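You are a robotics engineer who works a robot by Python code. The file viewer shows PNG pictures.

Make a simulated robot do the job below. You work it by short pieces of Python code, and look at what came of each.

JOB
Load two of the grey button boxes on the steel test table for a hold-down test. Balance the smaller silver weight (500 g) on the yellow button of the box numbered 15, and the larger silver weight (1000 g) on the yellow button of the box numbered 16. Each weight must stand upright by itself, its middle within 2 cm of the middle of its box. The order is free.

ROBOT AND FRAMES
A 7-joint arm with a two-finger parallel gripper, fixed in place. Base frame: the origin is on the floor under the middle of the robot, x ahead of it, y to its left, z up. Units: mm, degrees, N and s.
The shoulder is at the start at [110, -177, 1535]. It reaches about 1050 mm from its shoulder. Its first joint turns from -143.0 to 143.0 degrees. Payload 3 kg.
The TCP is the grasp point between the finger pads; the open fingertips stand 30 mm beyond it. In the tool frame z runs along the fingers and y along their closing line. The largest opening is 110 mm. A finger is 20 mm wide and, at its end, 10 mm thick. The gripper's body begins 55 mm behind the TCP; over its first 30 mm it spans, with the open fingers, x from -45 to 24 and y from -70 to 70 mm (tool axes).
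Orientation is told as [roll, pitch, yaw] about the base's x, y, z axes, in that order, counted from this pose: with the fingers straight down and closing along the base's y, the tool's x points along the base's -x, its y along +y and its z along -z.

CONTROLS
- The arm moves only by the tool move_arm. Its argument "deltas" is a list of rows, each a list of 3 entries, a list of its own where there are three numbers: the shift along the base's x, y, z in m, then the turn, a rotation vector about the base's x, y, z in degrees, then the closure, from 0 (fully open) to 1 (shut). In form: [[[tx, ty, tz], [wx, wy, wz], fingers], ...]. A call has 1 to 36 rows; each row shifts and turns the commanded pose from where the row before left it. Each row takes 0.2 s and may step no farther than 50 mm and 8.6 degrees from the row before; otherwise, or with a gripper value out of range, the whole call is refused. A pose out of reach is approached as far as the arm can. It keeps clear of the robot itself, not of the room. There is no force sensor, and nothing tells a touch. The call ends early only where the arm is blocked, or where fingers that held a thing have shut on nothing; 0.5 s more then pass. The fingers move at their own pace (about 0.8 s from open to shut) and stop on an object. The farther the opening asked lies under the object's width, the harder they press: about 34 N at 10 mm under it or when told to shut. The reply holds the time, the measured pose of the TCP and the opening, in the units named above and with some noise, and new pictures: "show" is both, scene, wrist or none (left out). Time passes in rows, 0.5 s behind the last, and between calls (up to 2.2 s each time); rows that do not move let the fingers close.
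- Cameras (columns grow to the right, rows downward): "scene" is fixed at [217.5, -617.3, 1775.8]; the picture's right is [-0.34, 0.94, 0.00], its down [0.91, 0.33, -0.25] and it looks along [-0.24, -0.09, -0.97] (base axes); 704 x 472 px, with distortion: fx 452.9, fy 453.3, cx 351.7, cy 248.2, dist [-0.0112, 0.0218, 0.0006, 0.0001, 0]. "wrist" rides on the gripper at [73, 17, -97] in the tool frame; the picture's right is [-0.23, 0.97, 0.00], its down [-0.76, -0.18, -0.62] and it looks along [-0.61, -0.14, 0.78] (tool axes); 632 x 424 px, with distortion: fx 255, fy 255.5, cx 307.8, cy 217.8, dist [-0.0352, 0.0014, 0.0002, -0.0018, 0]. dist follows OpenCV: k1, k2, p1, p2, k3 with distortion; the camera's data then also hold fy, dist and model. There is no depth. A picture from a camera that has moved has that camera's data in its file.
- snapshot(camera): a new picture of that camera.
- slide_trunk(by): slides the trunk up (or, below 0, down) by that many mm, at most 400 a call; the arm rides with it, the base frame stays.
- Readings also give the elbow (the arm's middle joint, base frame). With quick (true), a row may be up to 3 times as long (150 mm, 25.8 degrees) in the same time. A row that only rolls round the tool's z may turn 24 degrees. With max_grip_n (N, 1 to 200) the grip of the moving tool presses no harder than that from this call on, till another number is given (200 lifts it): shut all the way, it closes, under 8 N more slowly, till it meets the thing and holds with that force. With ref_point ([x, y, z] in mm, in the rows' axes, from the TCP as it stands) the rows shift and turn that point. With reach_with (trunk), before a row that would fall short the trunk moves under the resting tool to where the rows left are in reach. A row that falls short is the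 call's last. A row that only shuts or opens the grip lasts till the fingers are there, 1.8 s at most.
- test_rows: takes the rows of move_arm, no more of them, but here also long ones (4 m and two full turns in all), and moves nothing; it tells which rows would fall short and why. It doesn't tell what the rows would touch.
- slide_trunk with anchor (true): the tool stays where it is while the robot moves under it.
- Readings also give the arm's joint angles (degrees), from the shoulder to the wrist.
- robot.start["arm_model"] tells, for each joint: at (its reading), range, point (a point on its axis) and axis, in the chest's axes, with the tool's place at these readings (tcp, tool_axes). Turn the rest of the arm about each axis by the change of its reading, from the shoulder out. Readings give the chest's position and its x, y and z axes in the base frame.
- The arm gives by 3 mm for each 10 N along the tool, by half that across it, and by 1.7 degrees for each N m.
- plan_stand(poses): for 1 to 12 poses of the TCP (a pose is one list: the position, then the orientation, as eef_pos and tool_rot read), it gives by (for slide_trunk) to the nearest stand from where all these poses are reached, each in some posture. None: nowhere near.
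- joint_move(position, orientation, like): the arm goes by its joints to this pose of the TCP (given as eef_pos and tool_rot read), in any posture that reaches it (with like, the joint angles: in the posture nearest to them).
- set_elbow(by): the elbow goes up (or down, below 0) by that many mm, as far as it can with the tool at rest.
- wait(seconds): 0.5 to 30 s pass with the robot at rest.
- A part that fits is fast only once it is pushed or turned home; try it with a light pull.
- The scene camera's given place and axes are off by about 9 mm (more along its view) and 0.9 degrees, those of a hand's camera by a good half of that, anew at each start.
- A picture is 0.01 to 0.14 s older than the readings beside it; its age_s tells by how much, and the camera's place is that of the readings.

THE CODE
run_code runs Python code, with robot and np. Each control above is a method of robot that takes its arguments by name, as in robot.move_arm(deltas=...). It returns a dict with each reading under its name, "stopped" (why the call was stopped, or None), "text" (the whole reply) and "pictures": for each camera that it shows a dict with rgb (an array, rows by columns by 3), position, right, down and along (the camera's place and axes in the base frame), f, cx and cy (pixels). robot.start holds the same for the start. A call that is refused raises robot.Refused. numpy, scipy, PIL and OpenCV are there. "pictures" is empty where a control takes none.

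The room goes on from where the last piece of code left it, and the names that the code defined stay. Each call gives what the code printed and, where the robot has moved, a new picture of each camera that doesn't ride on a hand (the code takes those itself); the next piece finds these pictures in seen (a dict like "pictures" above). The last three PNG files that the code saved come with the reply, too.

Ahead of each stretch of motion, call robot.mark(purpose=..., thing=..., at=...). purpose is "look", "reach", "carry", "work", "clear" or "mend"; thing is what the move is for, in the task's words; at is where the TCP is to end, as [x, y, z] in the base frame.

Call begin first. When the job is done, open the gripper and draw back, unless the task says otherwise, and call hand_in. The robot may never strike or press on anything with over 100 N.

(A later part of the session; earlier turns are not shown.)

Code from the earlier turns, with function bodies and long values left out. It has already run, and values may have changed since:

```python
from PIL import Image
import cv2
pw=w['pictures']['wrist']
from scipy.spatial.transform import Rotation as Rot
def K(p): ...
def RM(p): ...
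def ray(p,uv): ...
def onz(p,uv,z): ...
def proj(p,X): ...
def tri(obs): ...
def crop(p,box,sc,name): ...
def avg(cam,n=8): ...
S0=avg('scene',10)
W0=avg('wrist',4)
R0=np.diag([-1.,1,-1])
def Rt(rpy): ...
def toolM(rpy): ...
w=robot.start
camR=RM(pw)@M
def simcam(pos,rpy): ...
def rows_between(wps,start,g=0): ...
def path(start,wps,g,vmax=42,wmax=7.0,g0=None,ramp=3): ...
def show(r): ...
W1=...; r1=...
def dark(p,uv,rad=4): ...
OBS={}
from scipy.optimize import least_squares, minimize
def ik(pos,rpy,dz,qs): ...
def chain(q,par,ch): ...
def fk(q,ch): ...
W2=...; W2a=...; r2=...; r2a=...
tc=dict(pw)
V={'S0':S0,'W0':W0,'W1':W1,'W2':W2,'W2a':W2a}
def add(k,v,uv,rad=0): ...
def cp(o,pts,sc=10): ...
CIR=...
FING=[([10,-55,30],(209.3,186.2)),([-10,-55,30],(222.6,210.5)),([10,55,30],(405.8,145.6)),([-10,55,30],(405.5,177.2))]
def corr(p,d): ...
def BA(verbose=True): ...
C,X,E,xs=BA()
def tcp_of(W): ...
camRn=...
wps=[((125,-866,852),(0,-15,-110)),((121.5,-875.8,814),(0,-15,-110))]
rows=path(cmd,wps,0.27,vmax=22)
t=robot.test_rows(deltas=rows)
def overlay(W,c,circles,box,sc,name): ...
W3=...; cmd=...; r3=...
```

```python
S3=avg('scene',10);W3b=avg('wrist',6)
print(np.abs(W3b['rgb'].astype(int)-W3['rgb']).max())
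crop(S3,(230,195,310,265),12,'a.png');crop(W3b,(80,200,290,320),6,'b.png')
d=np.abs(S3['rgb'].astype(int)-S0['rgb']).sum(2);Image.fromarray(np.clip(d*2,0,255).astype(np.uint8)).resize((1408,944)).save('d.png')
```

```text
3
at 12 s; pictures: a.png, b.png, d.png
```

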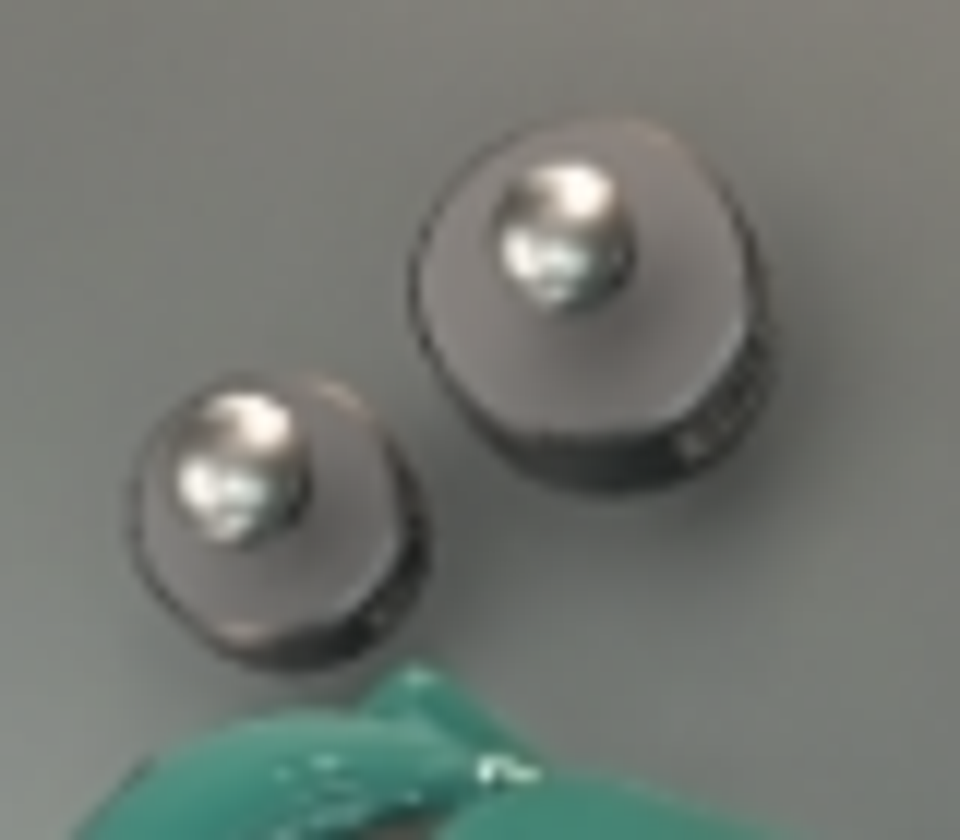

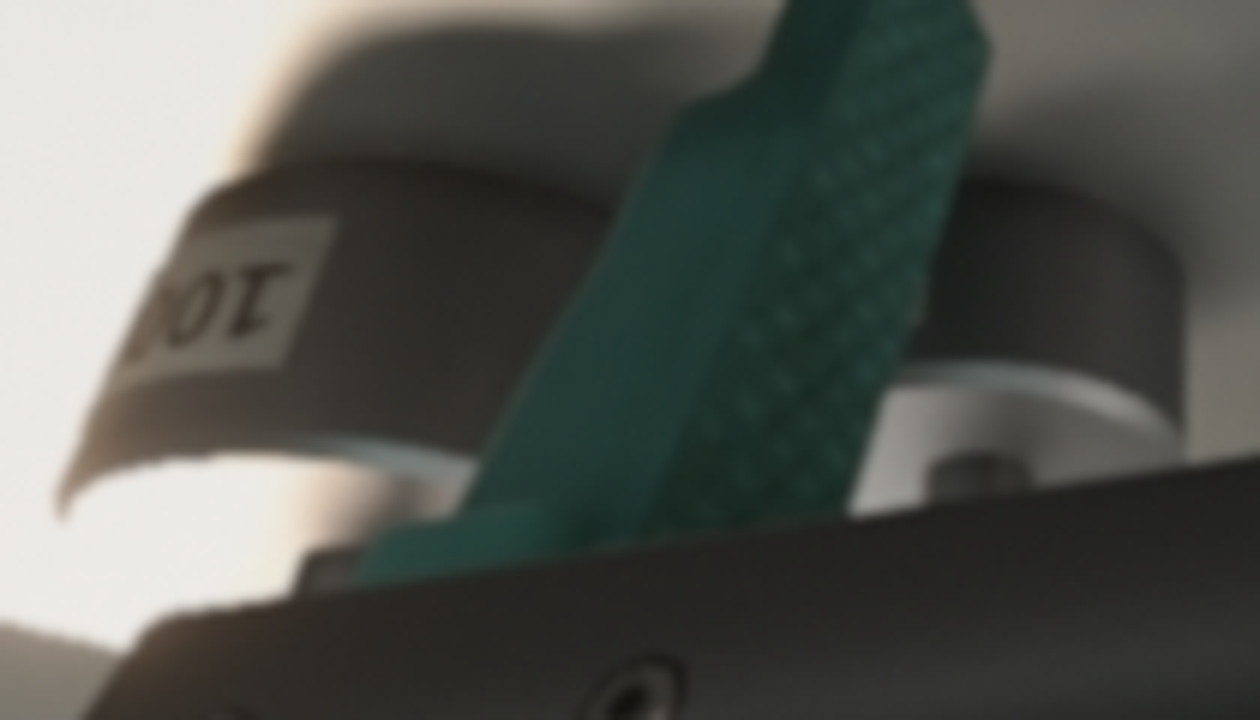

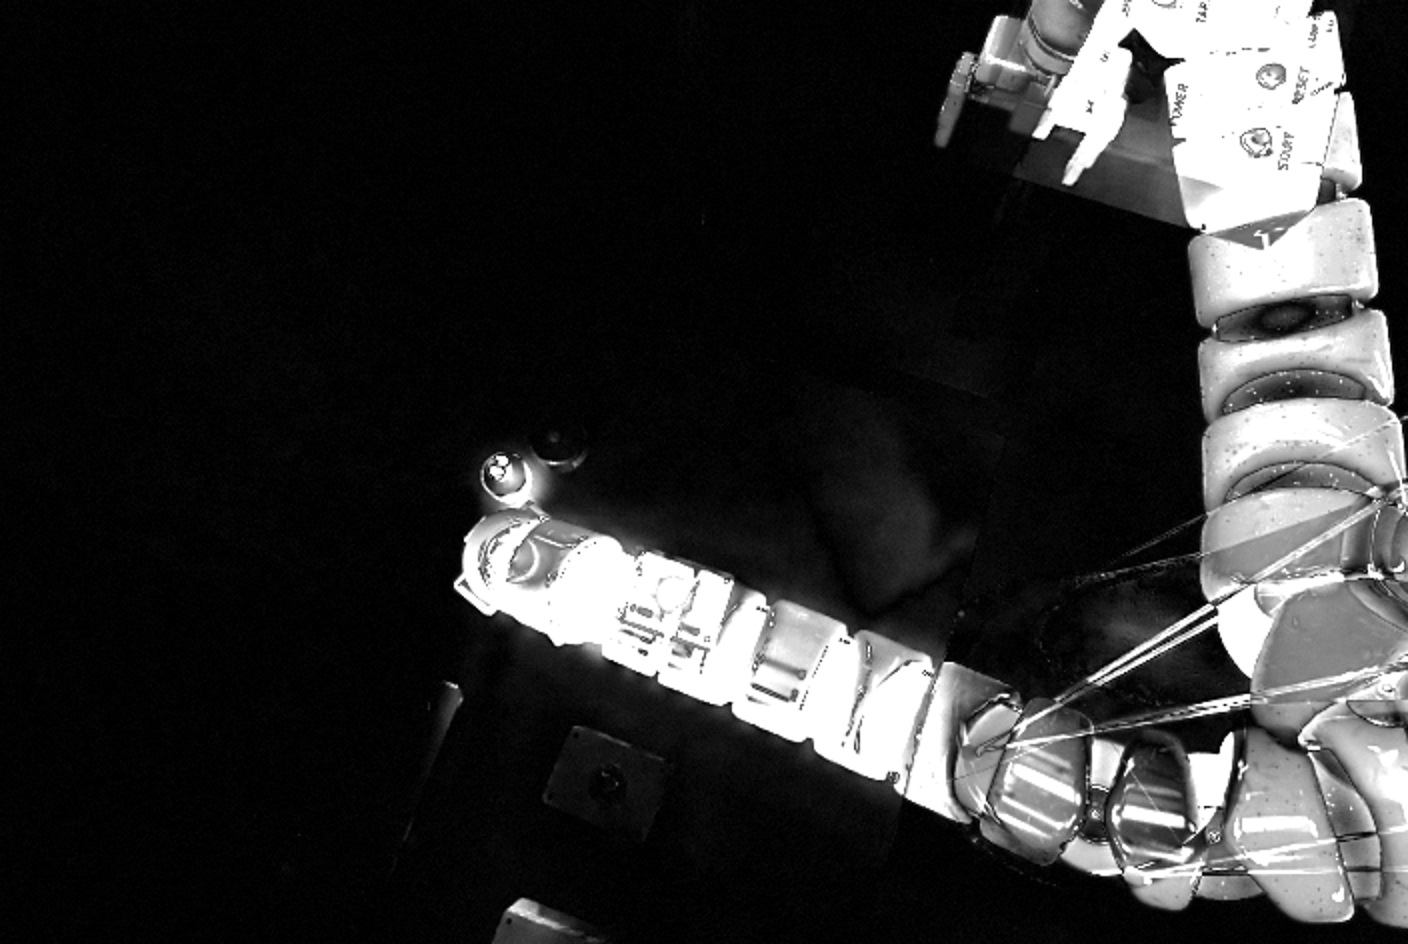

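```python
V['W3']=W3
add('kn','S0',(249.5,233.4))
kn=onz(C['S0'],(249.5,233.4),X['ks'][2]);print(kn, np.linalg.norm(kn[:2]-X['kl'][:2]));del OBS['kn']
c3=corr(W3,xs[6:12]);xl,yl,_=X['kl']
overlay(W3,c3,[((kn[0],kn[1],E[0]),E[3]),((kn[0],kn[1],E[0]+E[4]),E[3]),((kn[0],kn[1],E[0]+27),5),((xl,yl,E[0]),E[5]),((xl,yl,E[0]+E[6]),E[5])],(80,200,290,320),6,'a.png')
cmd=(np.array([124,-875.7,814.]),(0,-15,-110))
def gp(c,pit,yaw,z,below):
    f=np.array([np.cos(np.radians(yaw)),np.sin(np.radians(yaw))]);return np.r_[np.array(c[:2])-f*below*np.tan(np.radians(-pit)),z]
for c,n in ((kn,'small'),(X['kl'],'large')):
  for pit,yaw in ((-15,-55),(-20,-55),(-20,-62),(-25,-60)):
    g=gp(c,pit,yaw,814,20)
    wps=[((118,-868,880),(0,-16,-104)),(g+[0,0,72],(0,pit,yaw)),(g,(0,pit,yaw))]
    print(n,pit,yaw,g,ik(g,(0,pit,yaw),-150,np.array(r3['joint angles'])),robot.test_rows(deltas=path(cmd,wps,.27,vmax=25))['text'][:200])
```

```text
[  36.91 -923.55  826.07] 70.68665343508799
small -15 -55 [  33.84 -919.16  814.  ] (array([ 99.,  26.,   0.,   0.,  12., -22., -48.]), np.float64(28.6)) would fall short: row 11, 12, 13, 14, 15 (row 11: the arm can't take that pose from this posture; short by 14.0 mm and 7.0 degrees; the last pose is in reach with the trunk moved by -200.0 mm; with re
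small -20 -55 [  32.74 -917.59  814.  ] (array([100.,  26.,   1.,  -0.,  16., -21., -52.]), np.float64(18.7)) would fall short: row 12, 13, 14, 15 (row 12: the arm can't take that pose from this posture; short by 20.0 mm and 0.0 degrees; the last pose is in reach with the trunk moved by -100.0 mm; with reach_
small -20 -62 [  33.5  -917.12  814.  ] (array([100.,  26.,   0.,  -0.,  14., -20., -44.]), np.float64(13.2)) would fall short: row 12, 13 (row 12: the arm can't take that pose from this posture; short by 20.0 mm and 0.0 degrees; the last pose is in reach with the trunk moved by -50.0 mm; with reach_with the 
small -25 -60 [  32.25 -915.47  814.  ] (array([101.,  25.,   1.,  -0.,  20., -19., -50.]), np.float64(4.5)) every row is in reach
large -15 -55 [ -23.17 -877.38  814.  ] (array([105.,  26.,   0.,   0.,  13., -23., -54.]), np.float64(5.9)) would fall short: row 15 (row 15: the arm can't take that pose from this posture; short by 9.0 mm and 0.0 degrees; the last pose is in reach with the trunk moved by -50.0 mm; with reach_with the robot
large -20 -55 [ -24.28 -875.8   814.  ] (array([ 95.,  25.,   8.,   1.,  22., -23., -61.]), np.float64(0.0)) every row is in reach
large -20 -62 [ -23.52 -875.34  814.  ] (array([ 87.,  24.,  13.,   2.,  24., -23., -55.]), np.float64(0.0)) every row is in reach
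large -25 -60 [ -24.76 -873.69  814.  ] (array([ 82.,  23.,  17.,   2.,  34., -23., -61.]), np.float64(0.0)) every row is in reach
at 12 s; pictures: scene, a.png
```

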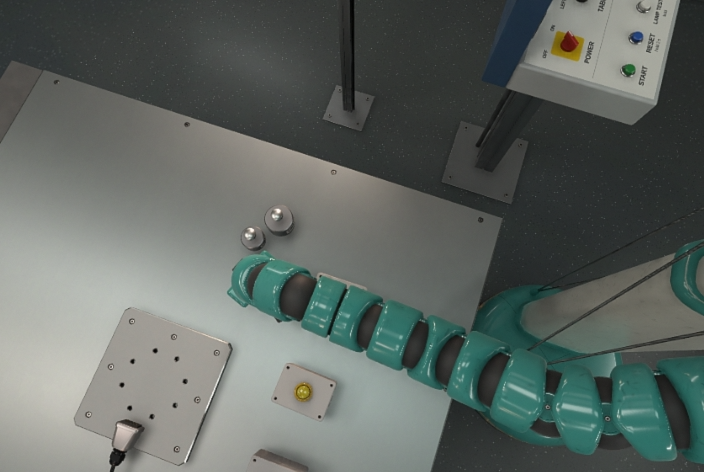

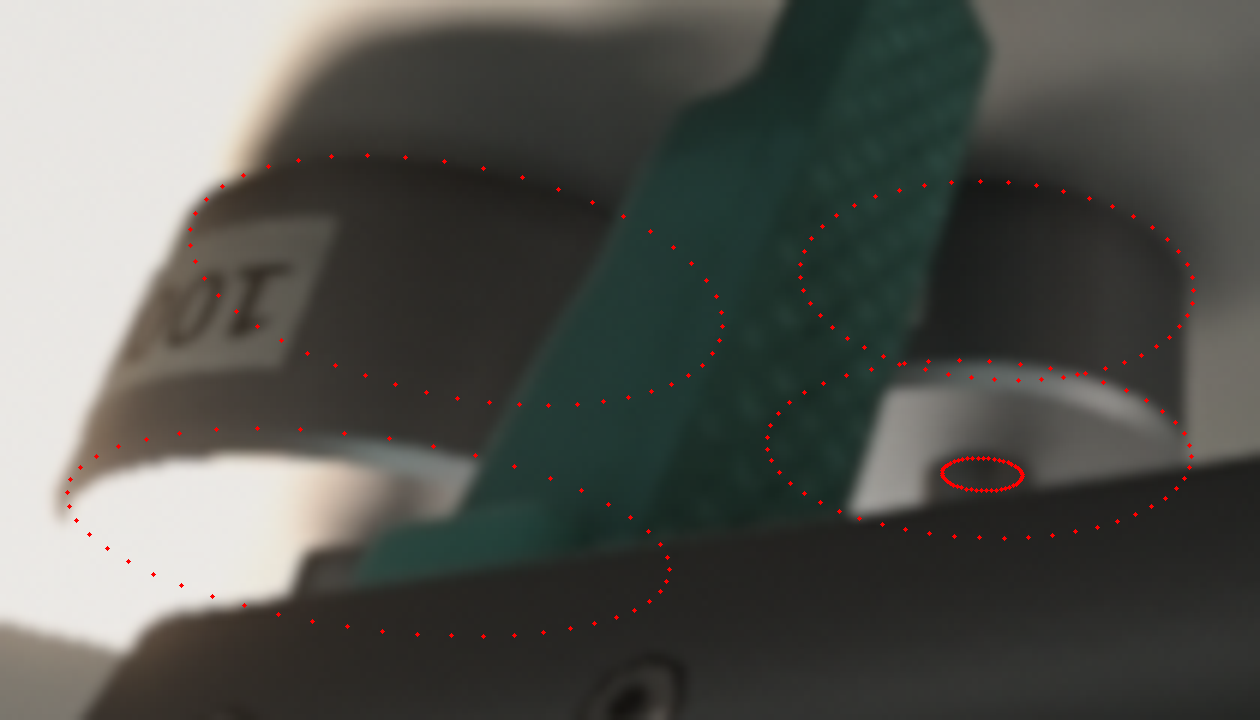

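```python
def handpts(width):
    P=[]
    for s in (-1,1):
        for x in (-10,0,10):
            for z in range(-55,31,5):
                for t in (0,10 if z>10 else 18): P.append([x,s*(width/2+t),z])
    for x in (-45,-10,24):
        for y in range(-75,76,15):
            for z in (-55,-85):P.append([x,y,z])
    for d in np.ndindex(3,3,3):P.append(np.array([73,17,-97])+(np.array(d)-1)*20)
    return np.array(P,float)
def clear(start,rows,width,cyls,boxes=(),extra=None):
    p,R=np.array(start[0],float),Rt(start[1]);H=handpts(width);m={}
    if extra is not None:H=np.r_[H,extra]
    for t,wv,g in rows:
        for k in range(3):
            p=p+np.array(t)*1000/3;R=Rot.from_rotvec(np.array(wv)/3,degrees=True)*R;Q=p+H@(R.as_matrix()@R0).T
            for n,(x,y,rad,zt) in cyls.items():
                d=np.hypot(np.clip(np.hypot(Q[:,0]-x,Q[:,1]-y)-rad,0,None),np.clip(Q[:,2]-zt,0,None)).min();m[n]=round(min(m.get(n,1e9),d),1)
            for n,(x,y) in dict(boxes).items():
                d=np.linalg.norm(np.clip(np.c_[abs(Q[:,0]-x)-41,abs(Q[:,1]-y)-56,Q[:,2]-848],0,None),axis=1).min();m[n]=round(min(m.get(n,1e9),d),1)
    return {k:float(v) for k,v in m.items()}
BX={'16':(107,-695.4),'15':(302.4,-694)}
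cy={'sb':(kn[0],kn[1],27,806),'sk':(kn[0],kn[1],13,836),'lb':(xl,yl,33,816),'lk':(xl,yl,13,847)}
gL=gp(X['kl'],-20,-58,816,16);pre=gp(gL,-20,-58,876,45)
wps=[((112,-864,870),(0,-16,-105)),((45,-856,893),(0,-18,-80)),(pre,(0,-20,-58))]
rows=path(cmd,wps,0.16,vmax=32);t=robot.test_rows(deltas=rows);cl=clear(cmd,rows,92,cy,BX);print(gL,pre,len(rows),t['text'],cl)
if t['text'].startswith('every') and min(cl.values())>10:
    robot.mark(purpose='reach',thing='larger silver weight (1000 g)',at=pre.tolist())
    r=robot.move_arm(deltas=rows);show(r);cmd=wps[-1]
    W4=avg('wrist',6);r4=r;print(tcp_of(W4))
    overlay(W4,corr(W4,xs[6:12]),[((kn[0],kn[1],E[0]+E[4]),E[3]),((xl,yl,E[0]),E[5]),((xl,yl,E[0]+E[6]),E[5])],(200,70,420,270),5,'a.png');crop(W4,(0,0,632,424),2,'w.png')
```

```text
[ -23.19 -876.83  816.  ] [ -31.87 -862.94  876.  ] 11 every row is in reach {'sb': 31.6, 'sk': 43.8, 'lb': 33.3, 'lk': 11.0, '16': 29.5, '15': 76.4}
clock: 14.6
eef_pos: [-35.7, -863.3, 878.1]
tool_rot: [-0.2, -19.7, -57.7]
width: 92.0
joint angles: [85.1, 20.9, 16.6, 9.7, 30.7, -30.9, -51.0]
elbow: [-10.7, -581.5, 1094.3]
joints allow a turn about the tool's z of: [240.0, -120.0]
trunk travel left (down, up): [-692.0, 198.0]
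chest position: [-0.2, -4.5, 1299.0]
chest axes: [[1.0, 0.0, 0.0004], [0.0, 1.0, 0.0035], [-0.0004, -0.0035, 1.0]]
(array([ -33.15, -862.68,  878.04]), array([ -0.2 , -19.87, -57.76]))
at 15 s; pictures: scene, a.png, w.png
```

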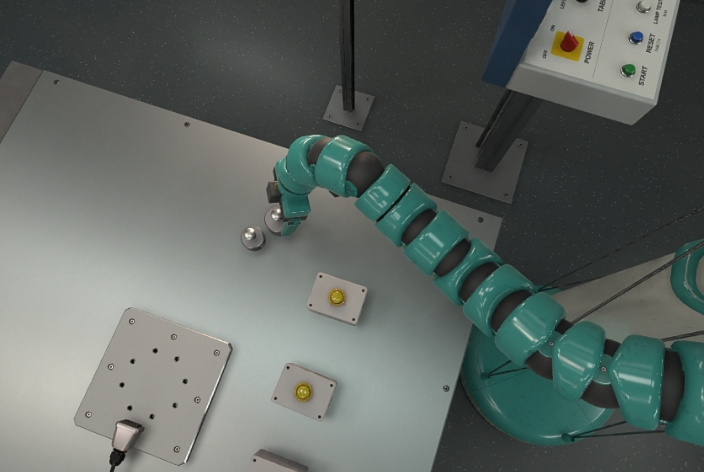

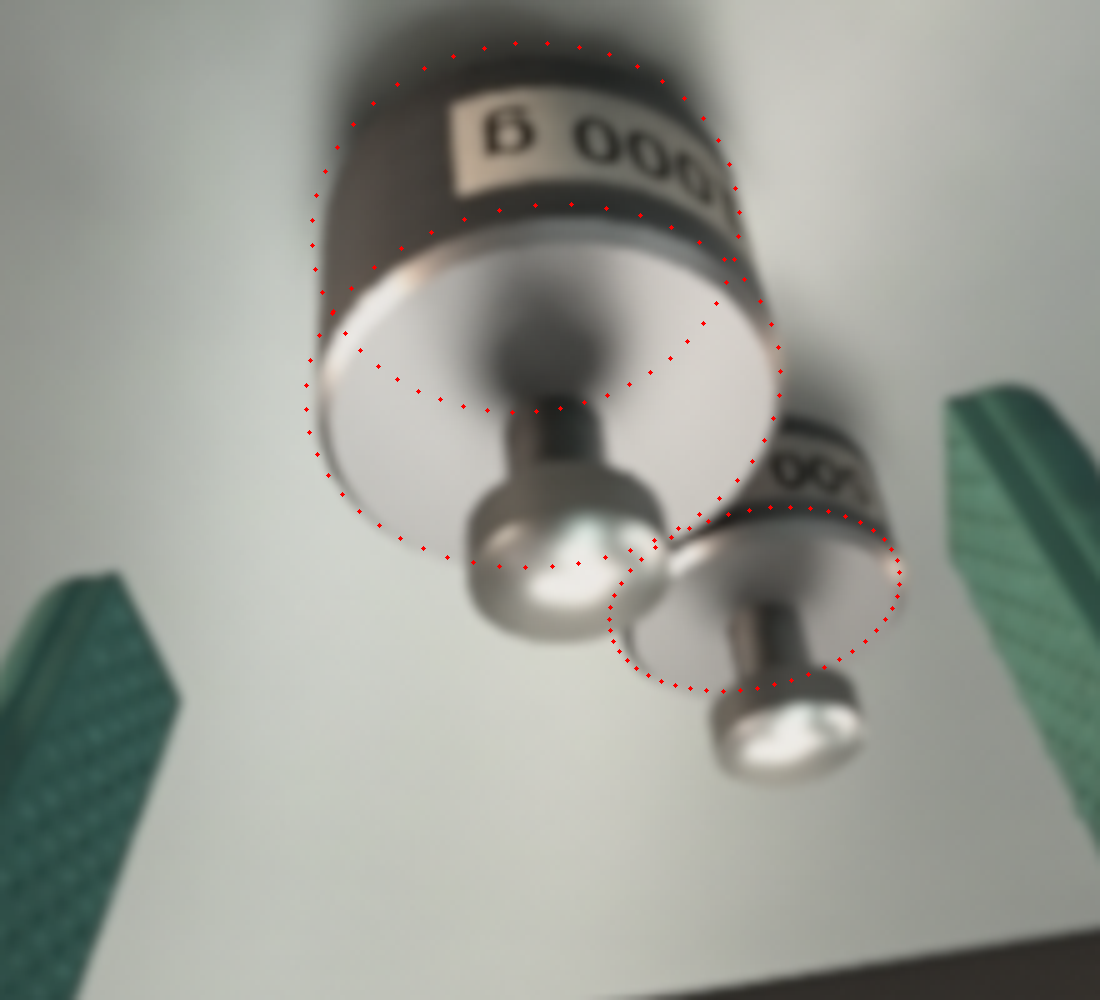

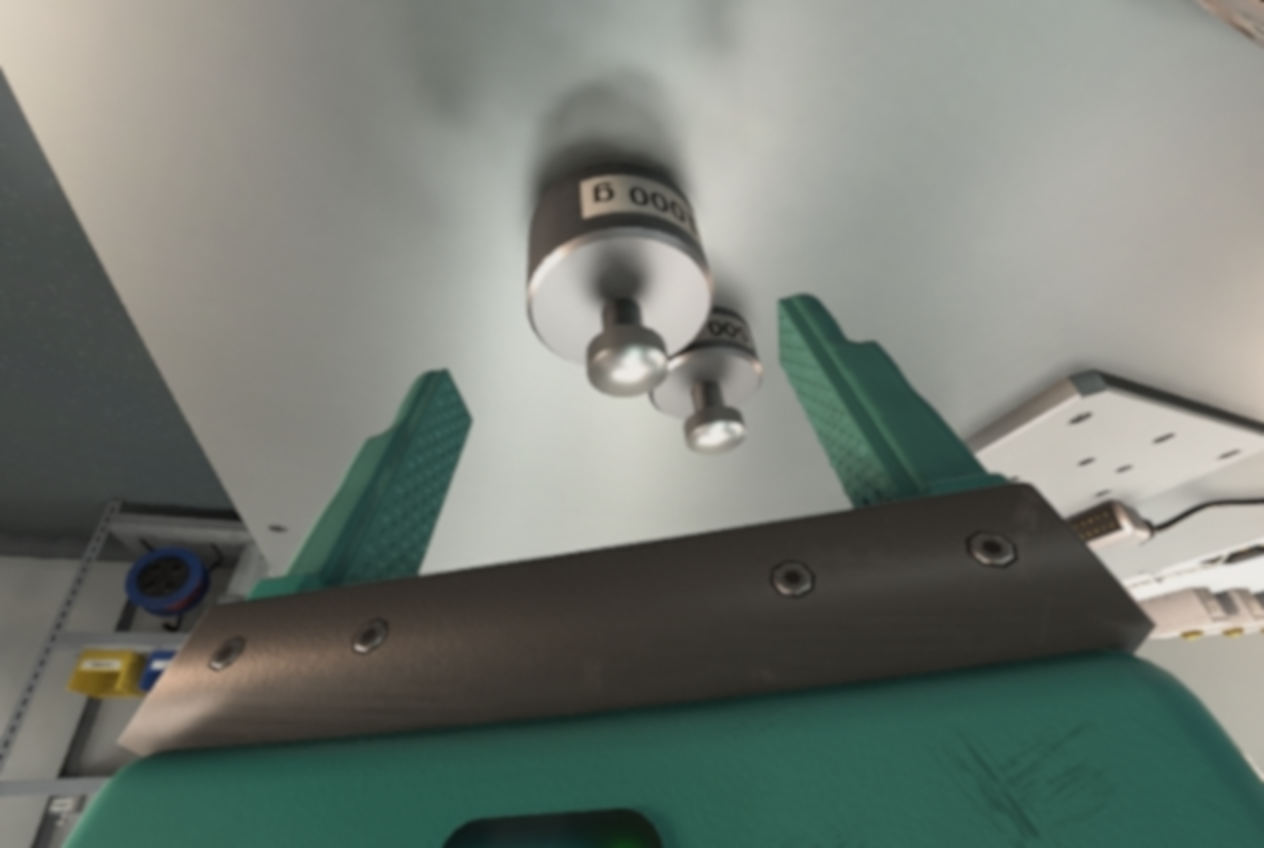

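```python
cmd=(np.array([-32.8,-862.8,877.3]),(0,-20,-58))
gL=gp([xl+.6,yl-.2],-20,-58,816.5,16)
wps=[(gL,(0,-20,-58))]
rows=path(cmd,wps,0.16,vmax=22);t=robot.test_rows(deltas=rows);cl=clear(cmd,rows,92,cy,BX);print(gL,len(rows),t['text'],cl)
if t['text'].startswith('every') and min(cl.values())>9:
    robot.mark(purpose='reach',thing='larger silver weight (1000 g)',at=gL.tolist())
    r=robot.move_arm(deltas=rows);show(r);cmd=wps[-1]
    W5=avg('wrist',6);r5=r;print(tcp_of(W5))
    overlay(W5,corr(W5,xs[6:12]),[((xl,yl,E[0]),E[5]),((xl,yl,E[0]+E[6]),E[5])],(200,90,420,290),5,'a.png')
```

```text
[ -22.59 -877.03  816.5 ] 5 every row is in reach {'sb': 28.2, 'sk': 42.2, 'lb': 12.6, 'lk': 24.7, '16': 70.2, '15': 236.6}
clock: 16.7
eef_pos: [-23.7, -877.6, 816.2]
tool_rot: [-0.2, -19.7, -57.8]
width: 92.0
joint angles: [87.8, 23.5, 12.2, 3.1, 24.4, -24.4, -57.2]
elbow: [7.9, -607.3, 1097.2]
joints allow a turn about the tool's z of: [230.0, -120.0]
trunk travel left (down, up): [-692.0, 198.0]
chest position: [-0.1, -4.7, 1298.9]
chest axes: [[1.0, 0.0, 0.0003], [0.0, 1.0, 0.0036], [-0.0003, -0.0036, 1.0]]
(array([ -22.34, -877.17,  813.82]), array([ -0.18, -19.91, -57.84]))
at 17 s; pictures: scene, a.png
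```

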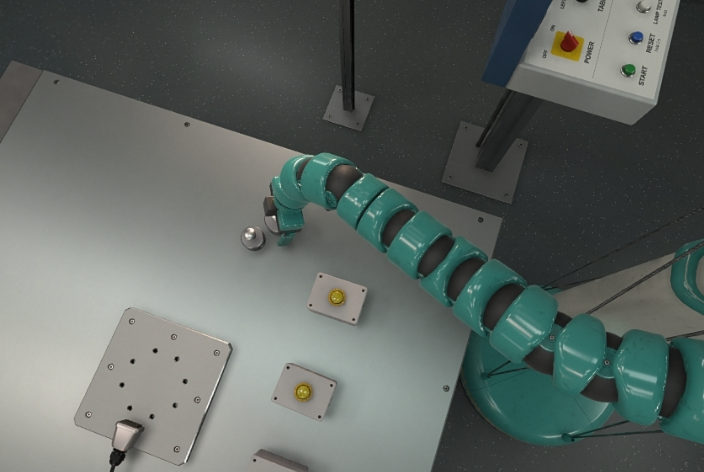

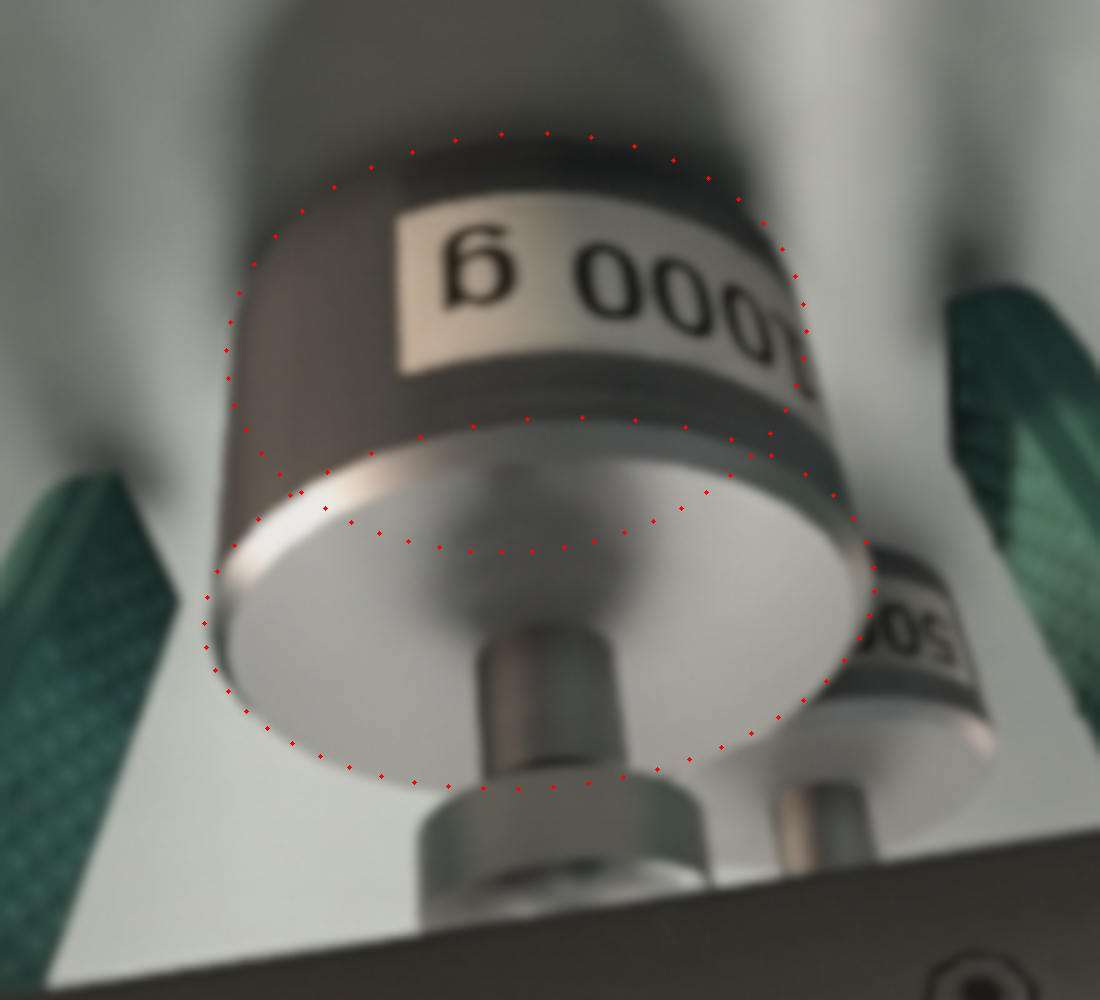

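```python
robot.mark(purpose='reach',thing='larger silver weight (1000 g)',at=gL.tolist())
r=robot.move_arm(deltas=[[[0,0,0],[0,0,0],1.0]]);show(r)
W6=avg('wrist',6);r6=r;print(tcp_of(W6))
overlay(W6,corr(W6,xs[6:12]),[((xl,yl,E[0]),E[5]),((xl,yl,E[0]+E[6]),E[5])],(200,90,420,290),5,'a.png')
# button model from the earlier views
c1=C['W1'];bx=np.mean([X[k] for k in ('a1','a2','a3','a4')],0);print(bx,(X['b2']+X['b4'])/2)
print(onz(C['S0'],cp((295,262),[(503,422)],12)[0],860),onz(C['S0'],cp((240,350),[(570,379)],9)[0],860))
overlay(W1,c1,[((bx[0],bx[1],849),18),((bx[0],bx[1],860),11)],(210,185,260,225),20,'b.png')
```

```text
clock: 18.0
eef_pos: [-23.5, -877.9, 815.8]
tool_rot: [-0.1, -19.5, -57.6]
width: 63.6
joint angles: [88.3, 23.9, 11.9, 2.7, 24.0, -24.1, -57.7]
elbow: [8.2, -604.6, 1099.3]
joints allow a turn about the tool's z of: [230.0, -120.0]
trunk travel left (down, up): [-692.0, 198.0]
chest position: [-0.2, -4.7, 1298.9]
chest axes: [[1.0, 0.0, 0.0004], [0.0, 1.0, 0.0036], [-0.0004, -0.0036, 1.0]]
(array([ -20.97, -877.28,  813.66]), array([ -0.16, -19.77, -57.65]))
[ 107.14 -695.4   847.96] [ 302.43 -694.08  847.98]
[ 107.57 -695.16  860.  ] [ 301.73 -693.37  860.  ]
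at 18 s; pictures: scene, a.png, b.png
```

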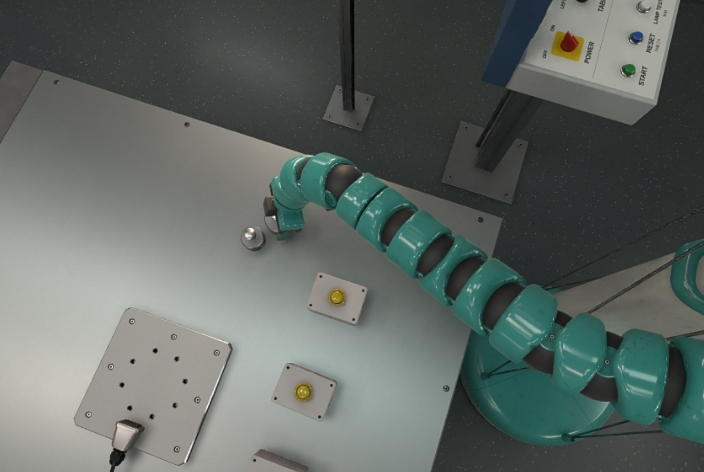

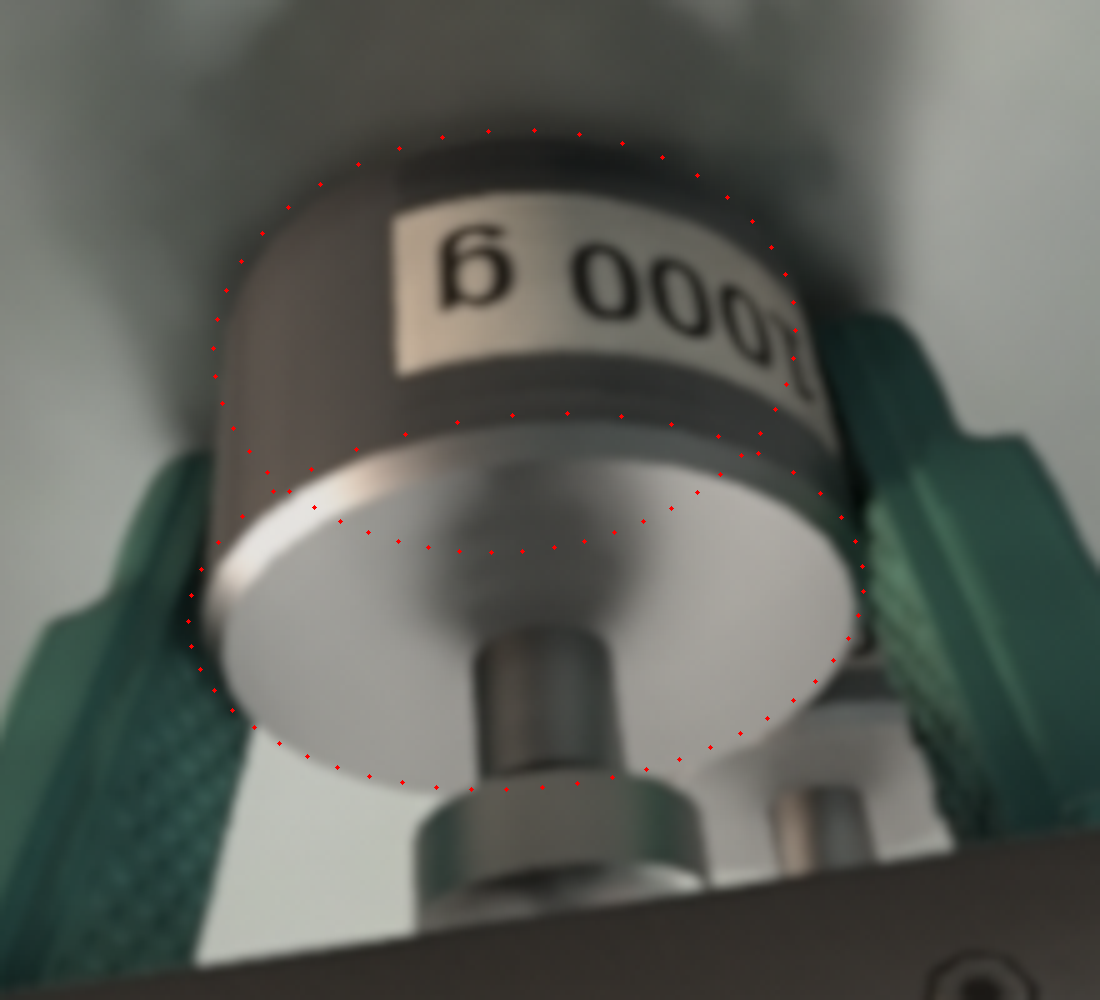

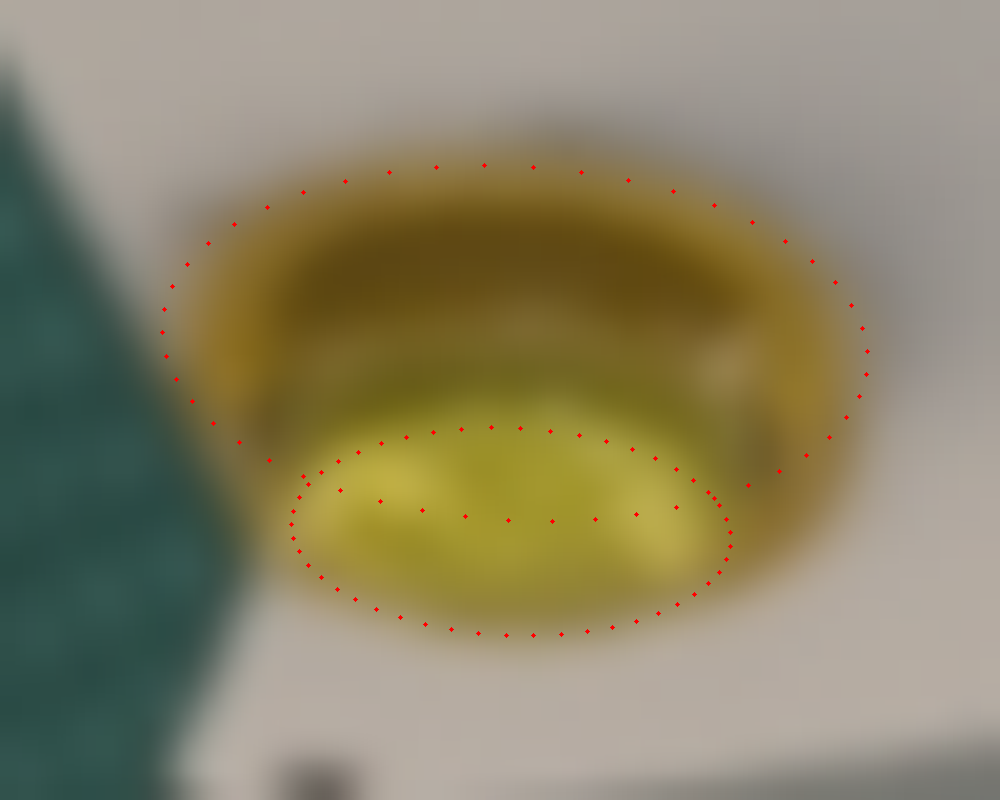

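```python
tg=np.array([-22.,-877.3,814.4]);Mg=toolM((-.16,-19.8,-57.7));offL=Mg.T@(np.array([xl+.3,yl,E[0]])-tg);axL=Mg.T@[0,0,1.];print(offL,axL)
def tcp_for(b,rpy,off): return np.array(b,float)-toolM(rpy)@off
cmd=(tg,(-.16,-19.8,-57.7))
rp=(-.16,-19.8,-92);hov=tcp_for((101,-728,890),rp,offL)
wps=[(tg+[-1,5,35],(-.16,-19.8,-58)),((10,-825,912),(-.16,-19.8,-68)),(hov,rp)]
rows=path(cmd,wps,1.0,vmax=28,ramp=4)
a=np.linspace(0,6.28,24);ring=offL+(Mg.T@np.c_[32*np.cos(a),32*np.sin(a),0*a].T).T
fin=tcp_for((107.2,-695.4,854),rp,offL)
t=robot.test_rows(deltas=rows+rows_between([(fin+[0,0,20],rp),(fin,rp)],wps[-1],1.0));cl=clear(cmd,rows,64,{k:cy[k] for k in('sb','sk')},BX,ring);print(hov,len(rows),t['text'],cl)
if t['text'].startswith('every') and min(cl.values())>9:
    robot.mark(purpose='carry',thing='larger silver weight (1000 g) to the yellow button of box 16',at=hov.tolist())
    r=robot.move_arm(deltas=rows);show(r);cmd=wps[-1]
    W7=avg('wrist',8);r7=r;print(tcp_of(W7))
    p,e=tcp_of(W7);b=p+toolM(e)@offL;print(b,toolM(e)@axL*57.3)
    overlay(W7,corr(W7,xs[6:12]),[(b,E[5]),(b+[0,0,E[6]],E[5]),((bx[0],bx[1],849),18),((bx[0],bx[1],860),11)],(190,20,430,290),4,'a.png');crop(W7,(0,0,632,424),2,'w.png')
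```

```text
[ 7.6  -0.43 35.73] [-0.34 -0.   -0.94]
[ 101.7  -723.07  926.19] 13 every row is in reach {'sb': 11.8, 'sk': 25.8, '16': 38.5, '15': 126.7}
clock: 21.6
eef_pos: [101.0, -723.4, 927.0]
tool_rot: [-0.1, -20.0, -92.2]
width: 63.6
joint angles: [78.2, 9.7, 30.5, 28.4, 61.7, -37.3, 33.5]
elbow: [-7.9, -469.6, 1075.1]
joints allow a turn about the tool's z of: [140.0, -200.0]
trunk travel left (down, up): [-692.0, 198.0]
chest position: [-0.6, -4.4, 1300.2]
chest axes: [[1.0, 0.0, 0.0], [0.0, 1.0, 0.0037], [0.0, -0.0037, 1.0]]
(array([ 101.9 , -721.86,  926.98]), array([ -0.13, -20.24, -92.31]))
[ 101.18 -727.07  890.83] [-0.01  0.44 57.3 ]
at 22 s; pictures: scene, a.png, w.png
```

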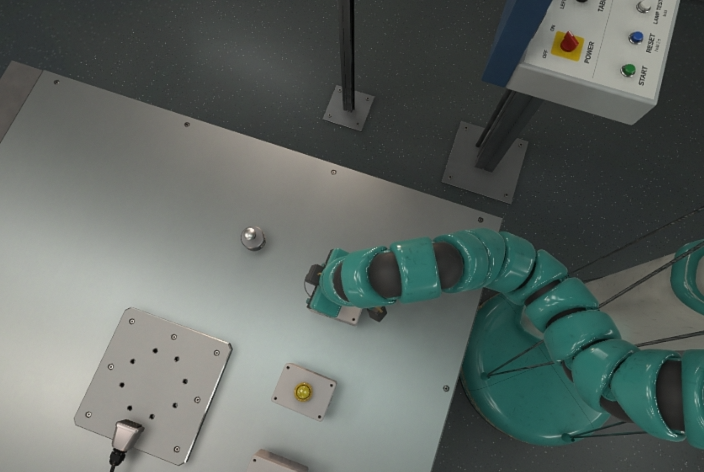

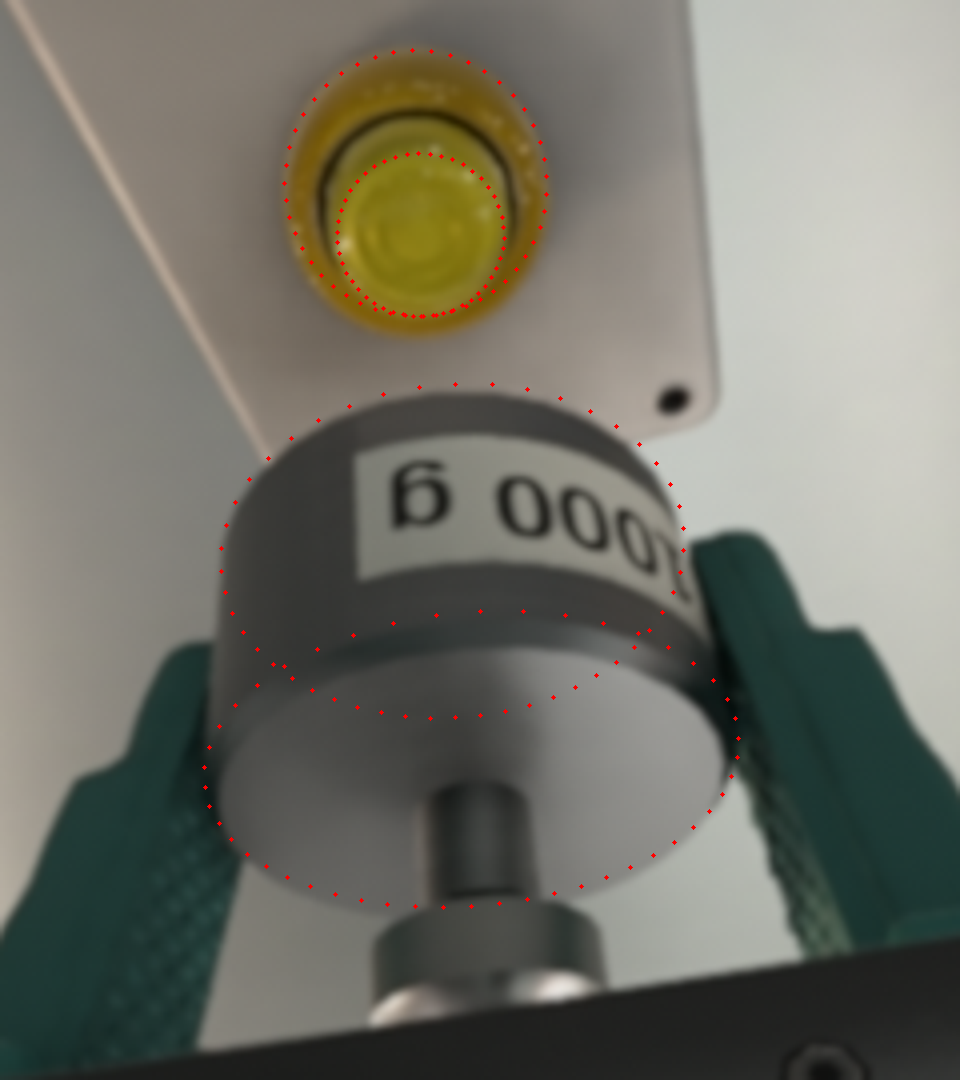

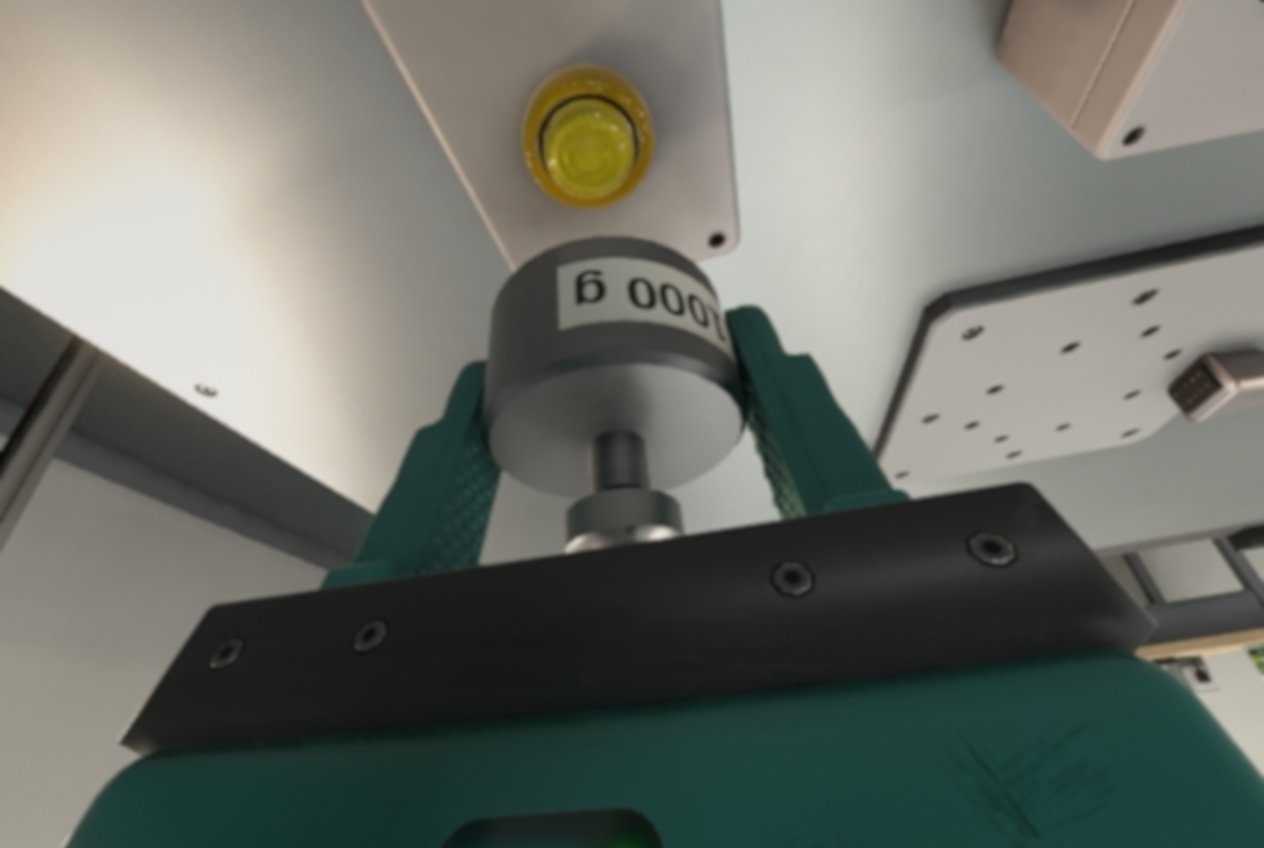

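```python
c7=corr(W7,xs[6:12])
for z in (852,854,856,858):
    print(z,[np.linalg.norm(onz(c7,uv,z)[:2]-bx[:2]).round(1) for uv in cp((190,20),[(416,112),(321,205),(516,205)],4)])
for z in (858,860,862):print(onz(c7,cp((190,20),[(417,233)],4)[0],z))
print(onz(c7,dark(W7,(358,120),7),848),X['a3'],onz(c7,dark(W7,(566.5,67.5),9),848),X['b4'])
p,e=tcp_of(W7);cmd=(p,e);rp=(-.16,-19.8,-92.3)
B16=np.array([107.0,-695.2])
wps=[(tcp_for((106.5,-698,879),rp,offL),rp),(tcp_for((*B16,868),rp,offL),rp)]
rows=path(cmd,wps,1.0,vmax=14,ramp=2)+[[[0,0,-d/1000],[0,0,0],1.0] for d in (3,3,2.5,2,1.5,1)]
fin=tcp_for((*B16,855),rp,offL)
t=robot.test_rows(deltas=rows);print(len(rows),t['text'])
if t['text'].startswith('every'):
    robot.mark(purpose='carry',thing='larger silver weight (1000 g) onto the yellow button of box 16',at=fin.tolist())
    r=robot.move_arm(deltas=rows);show(r);cmd=(fin,rp)
    W8=avg('wrist',8);r8=r;print(tcp_of(W8),fin)
    p,e=tcp_of(W8);b=p+toolM(e)@offL;print(b,toolM(e)@axL*57.3)
    overlay(W8,corr(W8,xs[6:12]),[(b,E[5]),(b+[0,0,E[6]],E[5])]+[(X[k],3) for k in ('a1','a2','a3','a4','b4')],(0,0,632,424),2,'a.png')
```

```text
852 [np.float64(12.2), np.float64(13.2), np.float64(13.4)]
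854 [np.float64(13.1), np.float64(13.1), np.float64(13.2)]
856 [np.float64(14.0), np.float64(13.2), np.float64(13.1)]
858 [np.float64(14.9), np.float64(13.4), np.float64(13.1)]
[ 106.66 -695.36  858.  ]
[ 106.88 -694.28  860.  ]
[ 107.11 -693.2   862.  ]
[ 138.97 -740.63  848.  ] [ 139.1  -740.83  847.95] [ 269.35 -739.02  848.  ] [ 269.86 -739.49  847.98]
11 every row is in reach
clock: 23.9
eef_pos: [104.9, -691.5, 894.2]
tool_rot: [0.0, -19.5, -92.3]
width: 63.6
joint angles: [81.1, 7.5, 30.1, 30.2, 61.7, -36.5, 37.2]
elbow: [-17.9, -443.1, 1049.3]
joints allow a turn about the tool's z of: [140.0, -210.0]
trunk travel left (down, up): [-692.0, 198.0]
chest position: [0.0, -4.3, 1301.0]
chest axes: [[1.0, 0.0, 0.0002], [0.0, 1.0, 0.0029], [-0.0002, -0.0029, 1.0]]
(array([ 106.38, -691.41,  893.91]), array([ -0.08, -19.64, -92.49])) [ 107.73 -690.27  891.19]
[ 105.69 -696.24  857.7 ] [-0.08 -0.15 57.3 ]
at 24 s; pictures: scene, a.png
```

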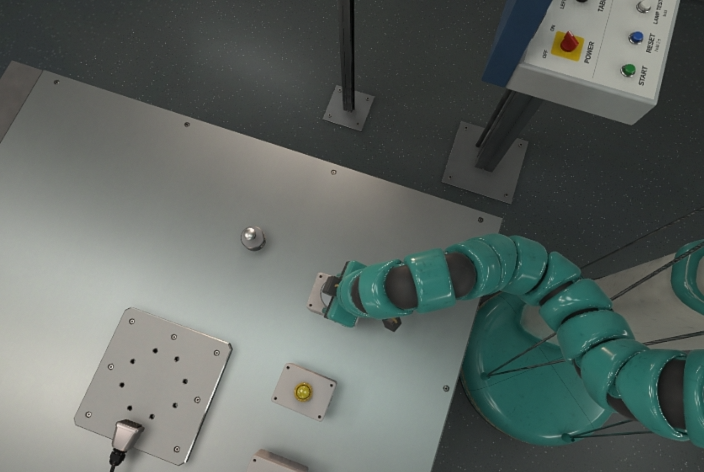

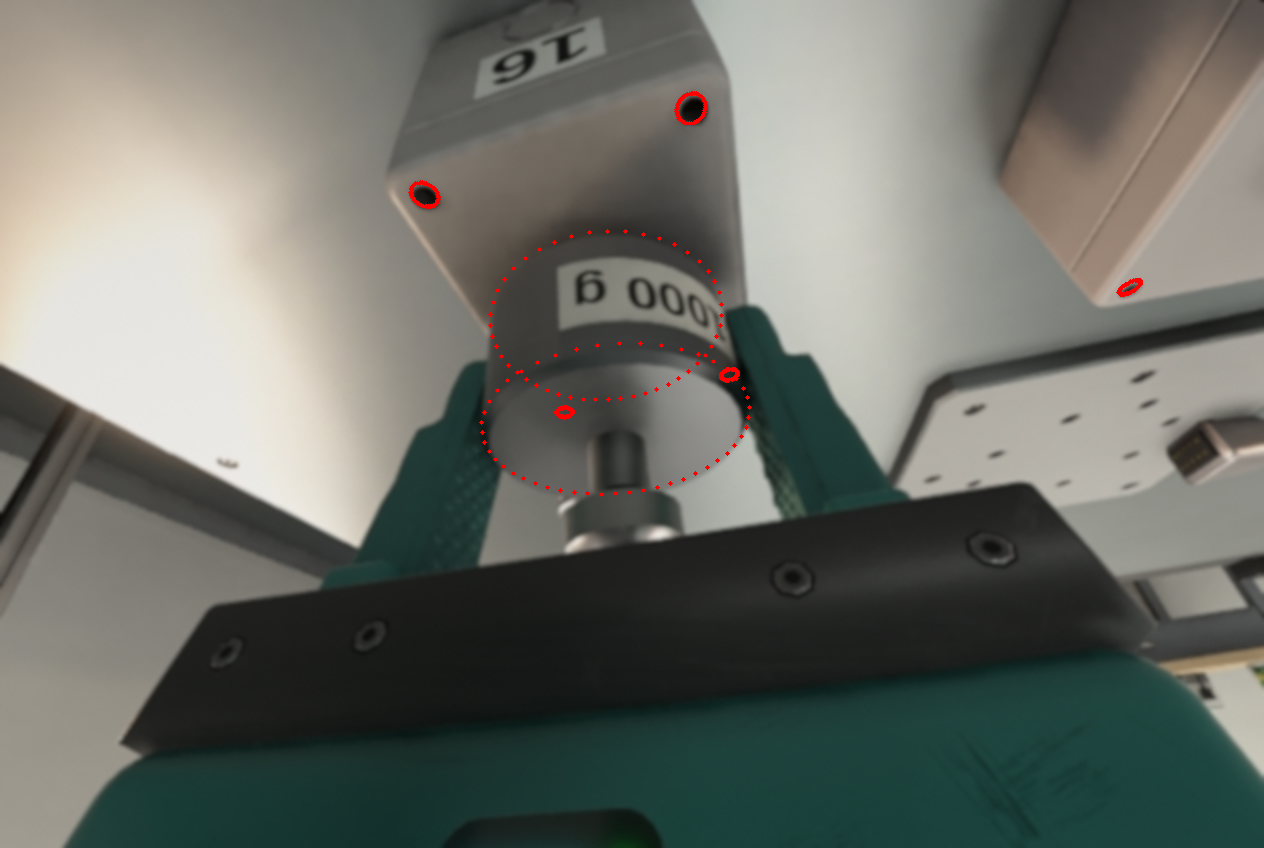

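```python
robot.mark(purpose='clear',thing='larger silver weight (1000 g) on box 16',at=(fin+[0,0,0]).tolist())
r=robot.move_arm(deltas=[[[0,0,-.0015],[0,0,0],1.0],[[0,0,-.0003],[0,0,0],.46],[[0,0,0],[0,0,0],.16]]);show(r)
W9=avg('wrist',8);r9=r;print(tcp_of(W9))
overlay(W9,corr(W9,xs[6:12]),[((107,-695.3,855),E[5]),((107,-695.3,855+E[6]),E[5])]+[(X[k],3) for k in ('a1','a2')],(190,20,430,290),4,'a.png')
```

```text
clock: 24.8
eef_pos: [105.2, -691.2, 890.5]
tool_rot: [-0.2, -19.7, -92.3]
width: 92.4
joint angles: [80.8, 7.3, 30.2, 30.1, 61.4, -36.2, 37.0]
elbow: [-16.8, -441.1, 1050.1]
joints allow a turn about the tool's z of: [140.0, -210.0]
trunk travel left (down, up): [-692.0, 198.0]
chest position: [0.1, -4.1, 1301.0]
chest axes: [[1.0, 0.0001, 0.0002], [-0.0001, 1.0, 0.0027], [-0.0002, -0.0027, 1.0]]
(array([ 105.49, -691.32,  889.9 ]), array([ -0.23, -19.72, -92.39]))
at 25 s; pictures: scene, a.png
```

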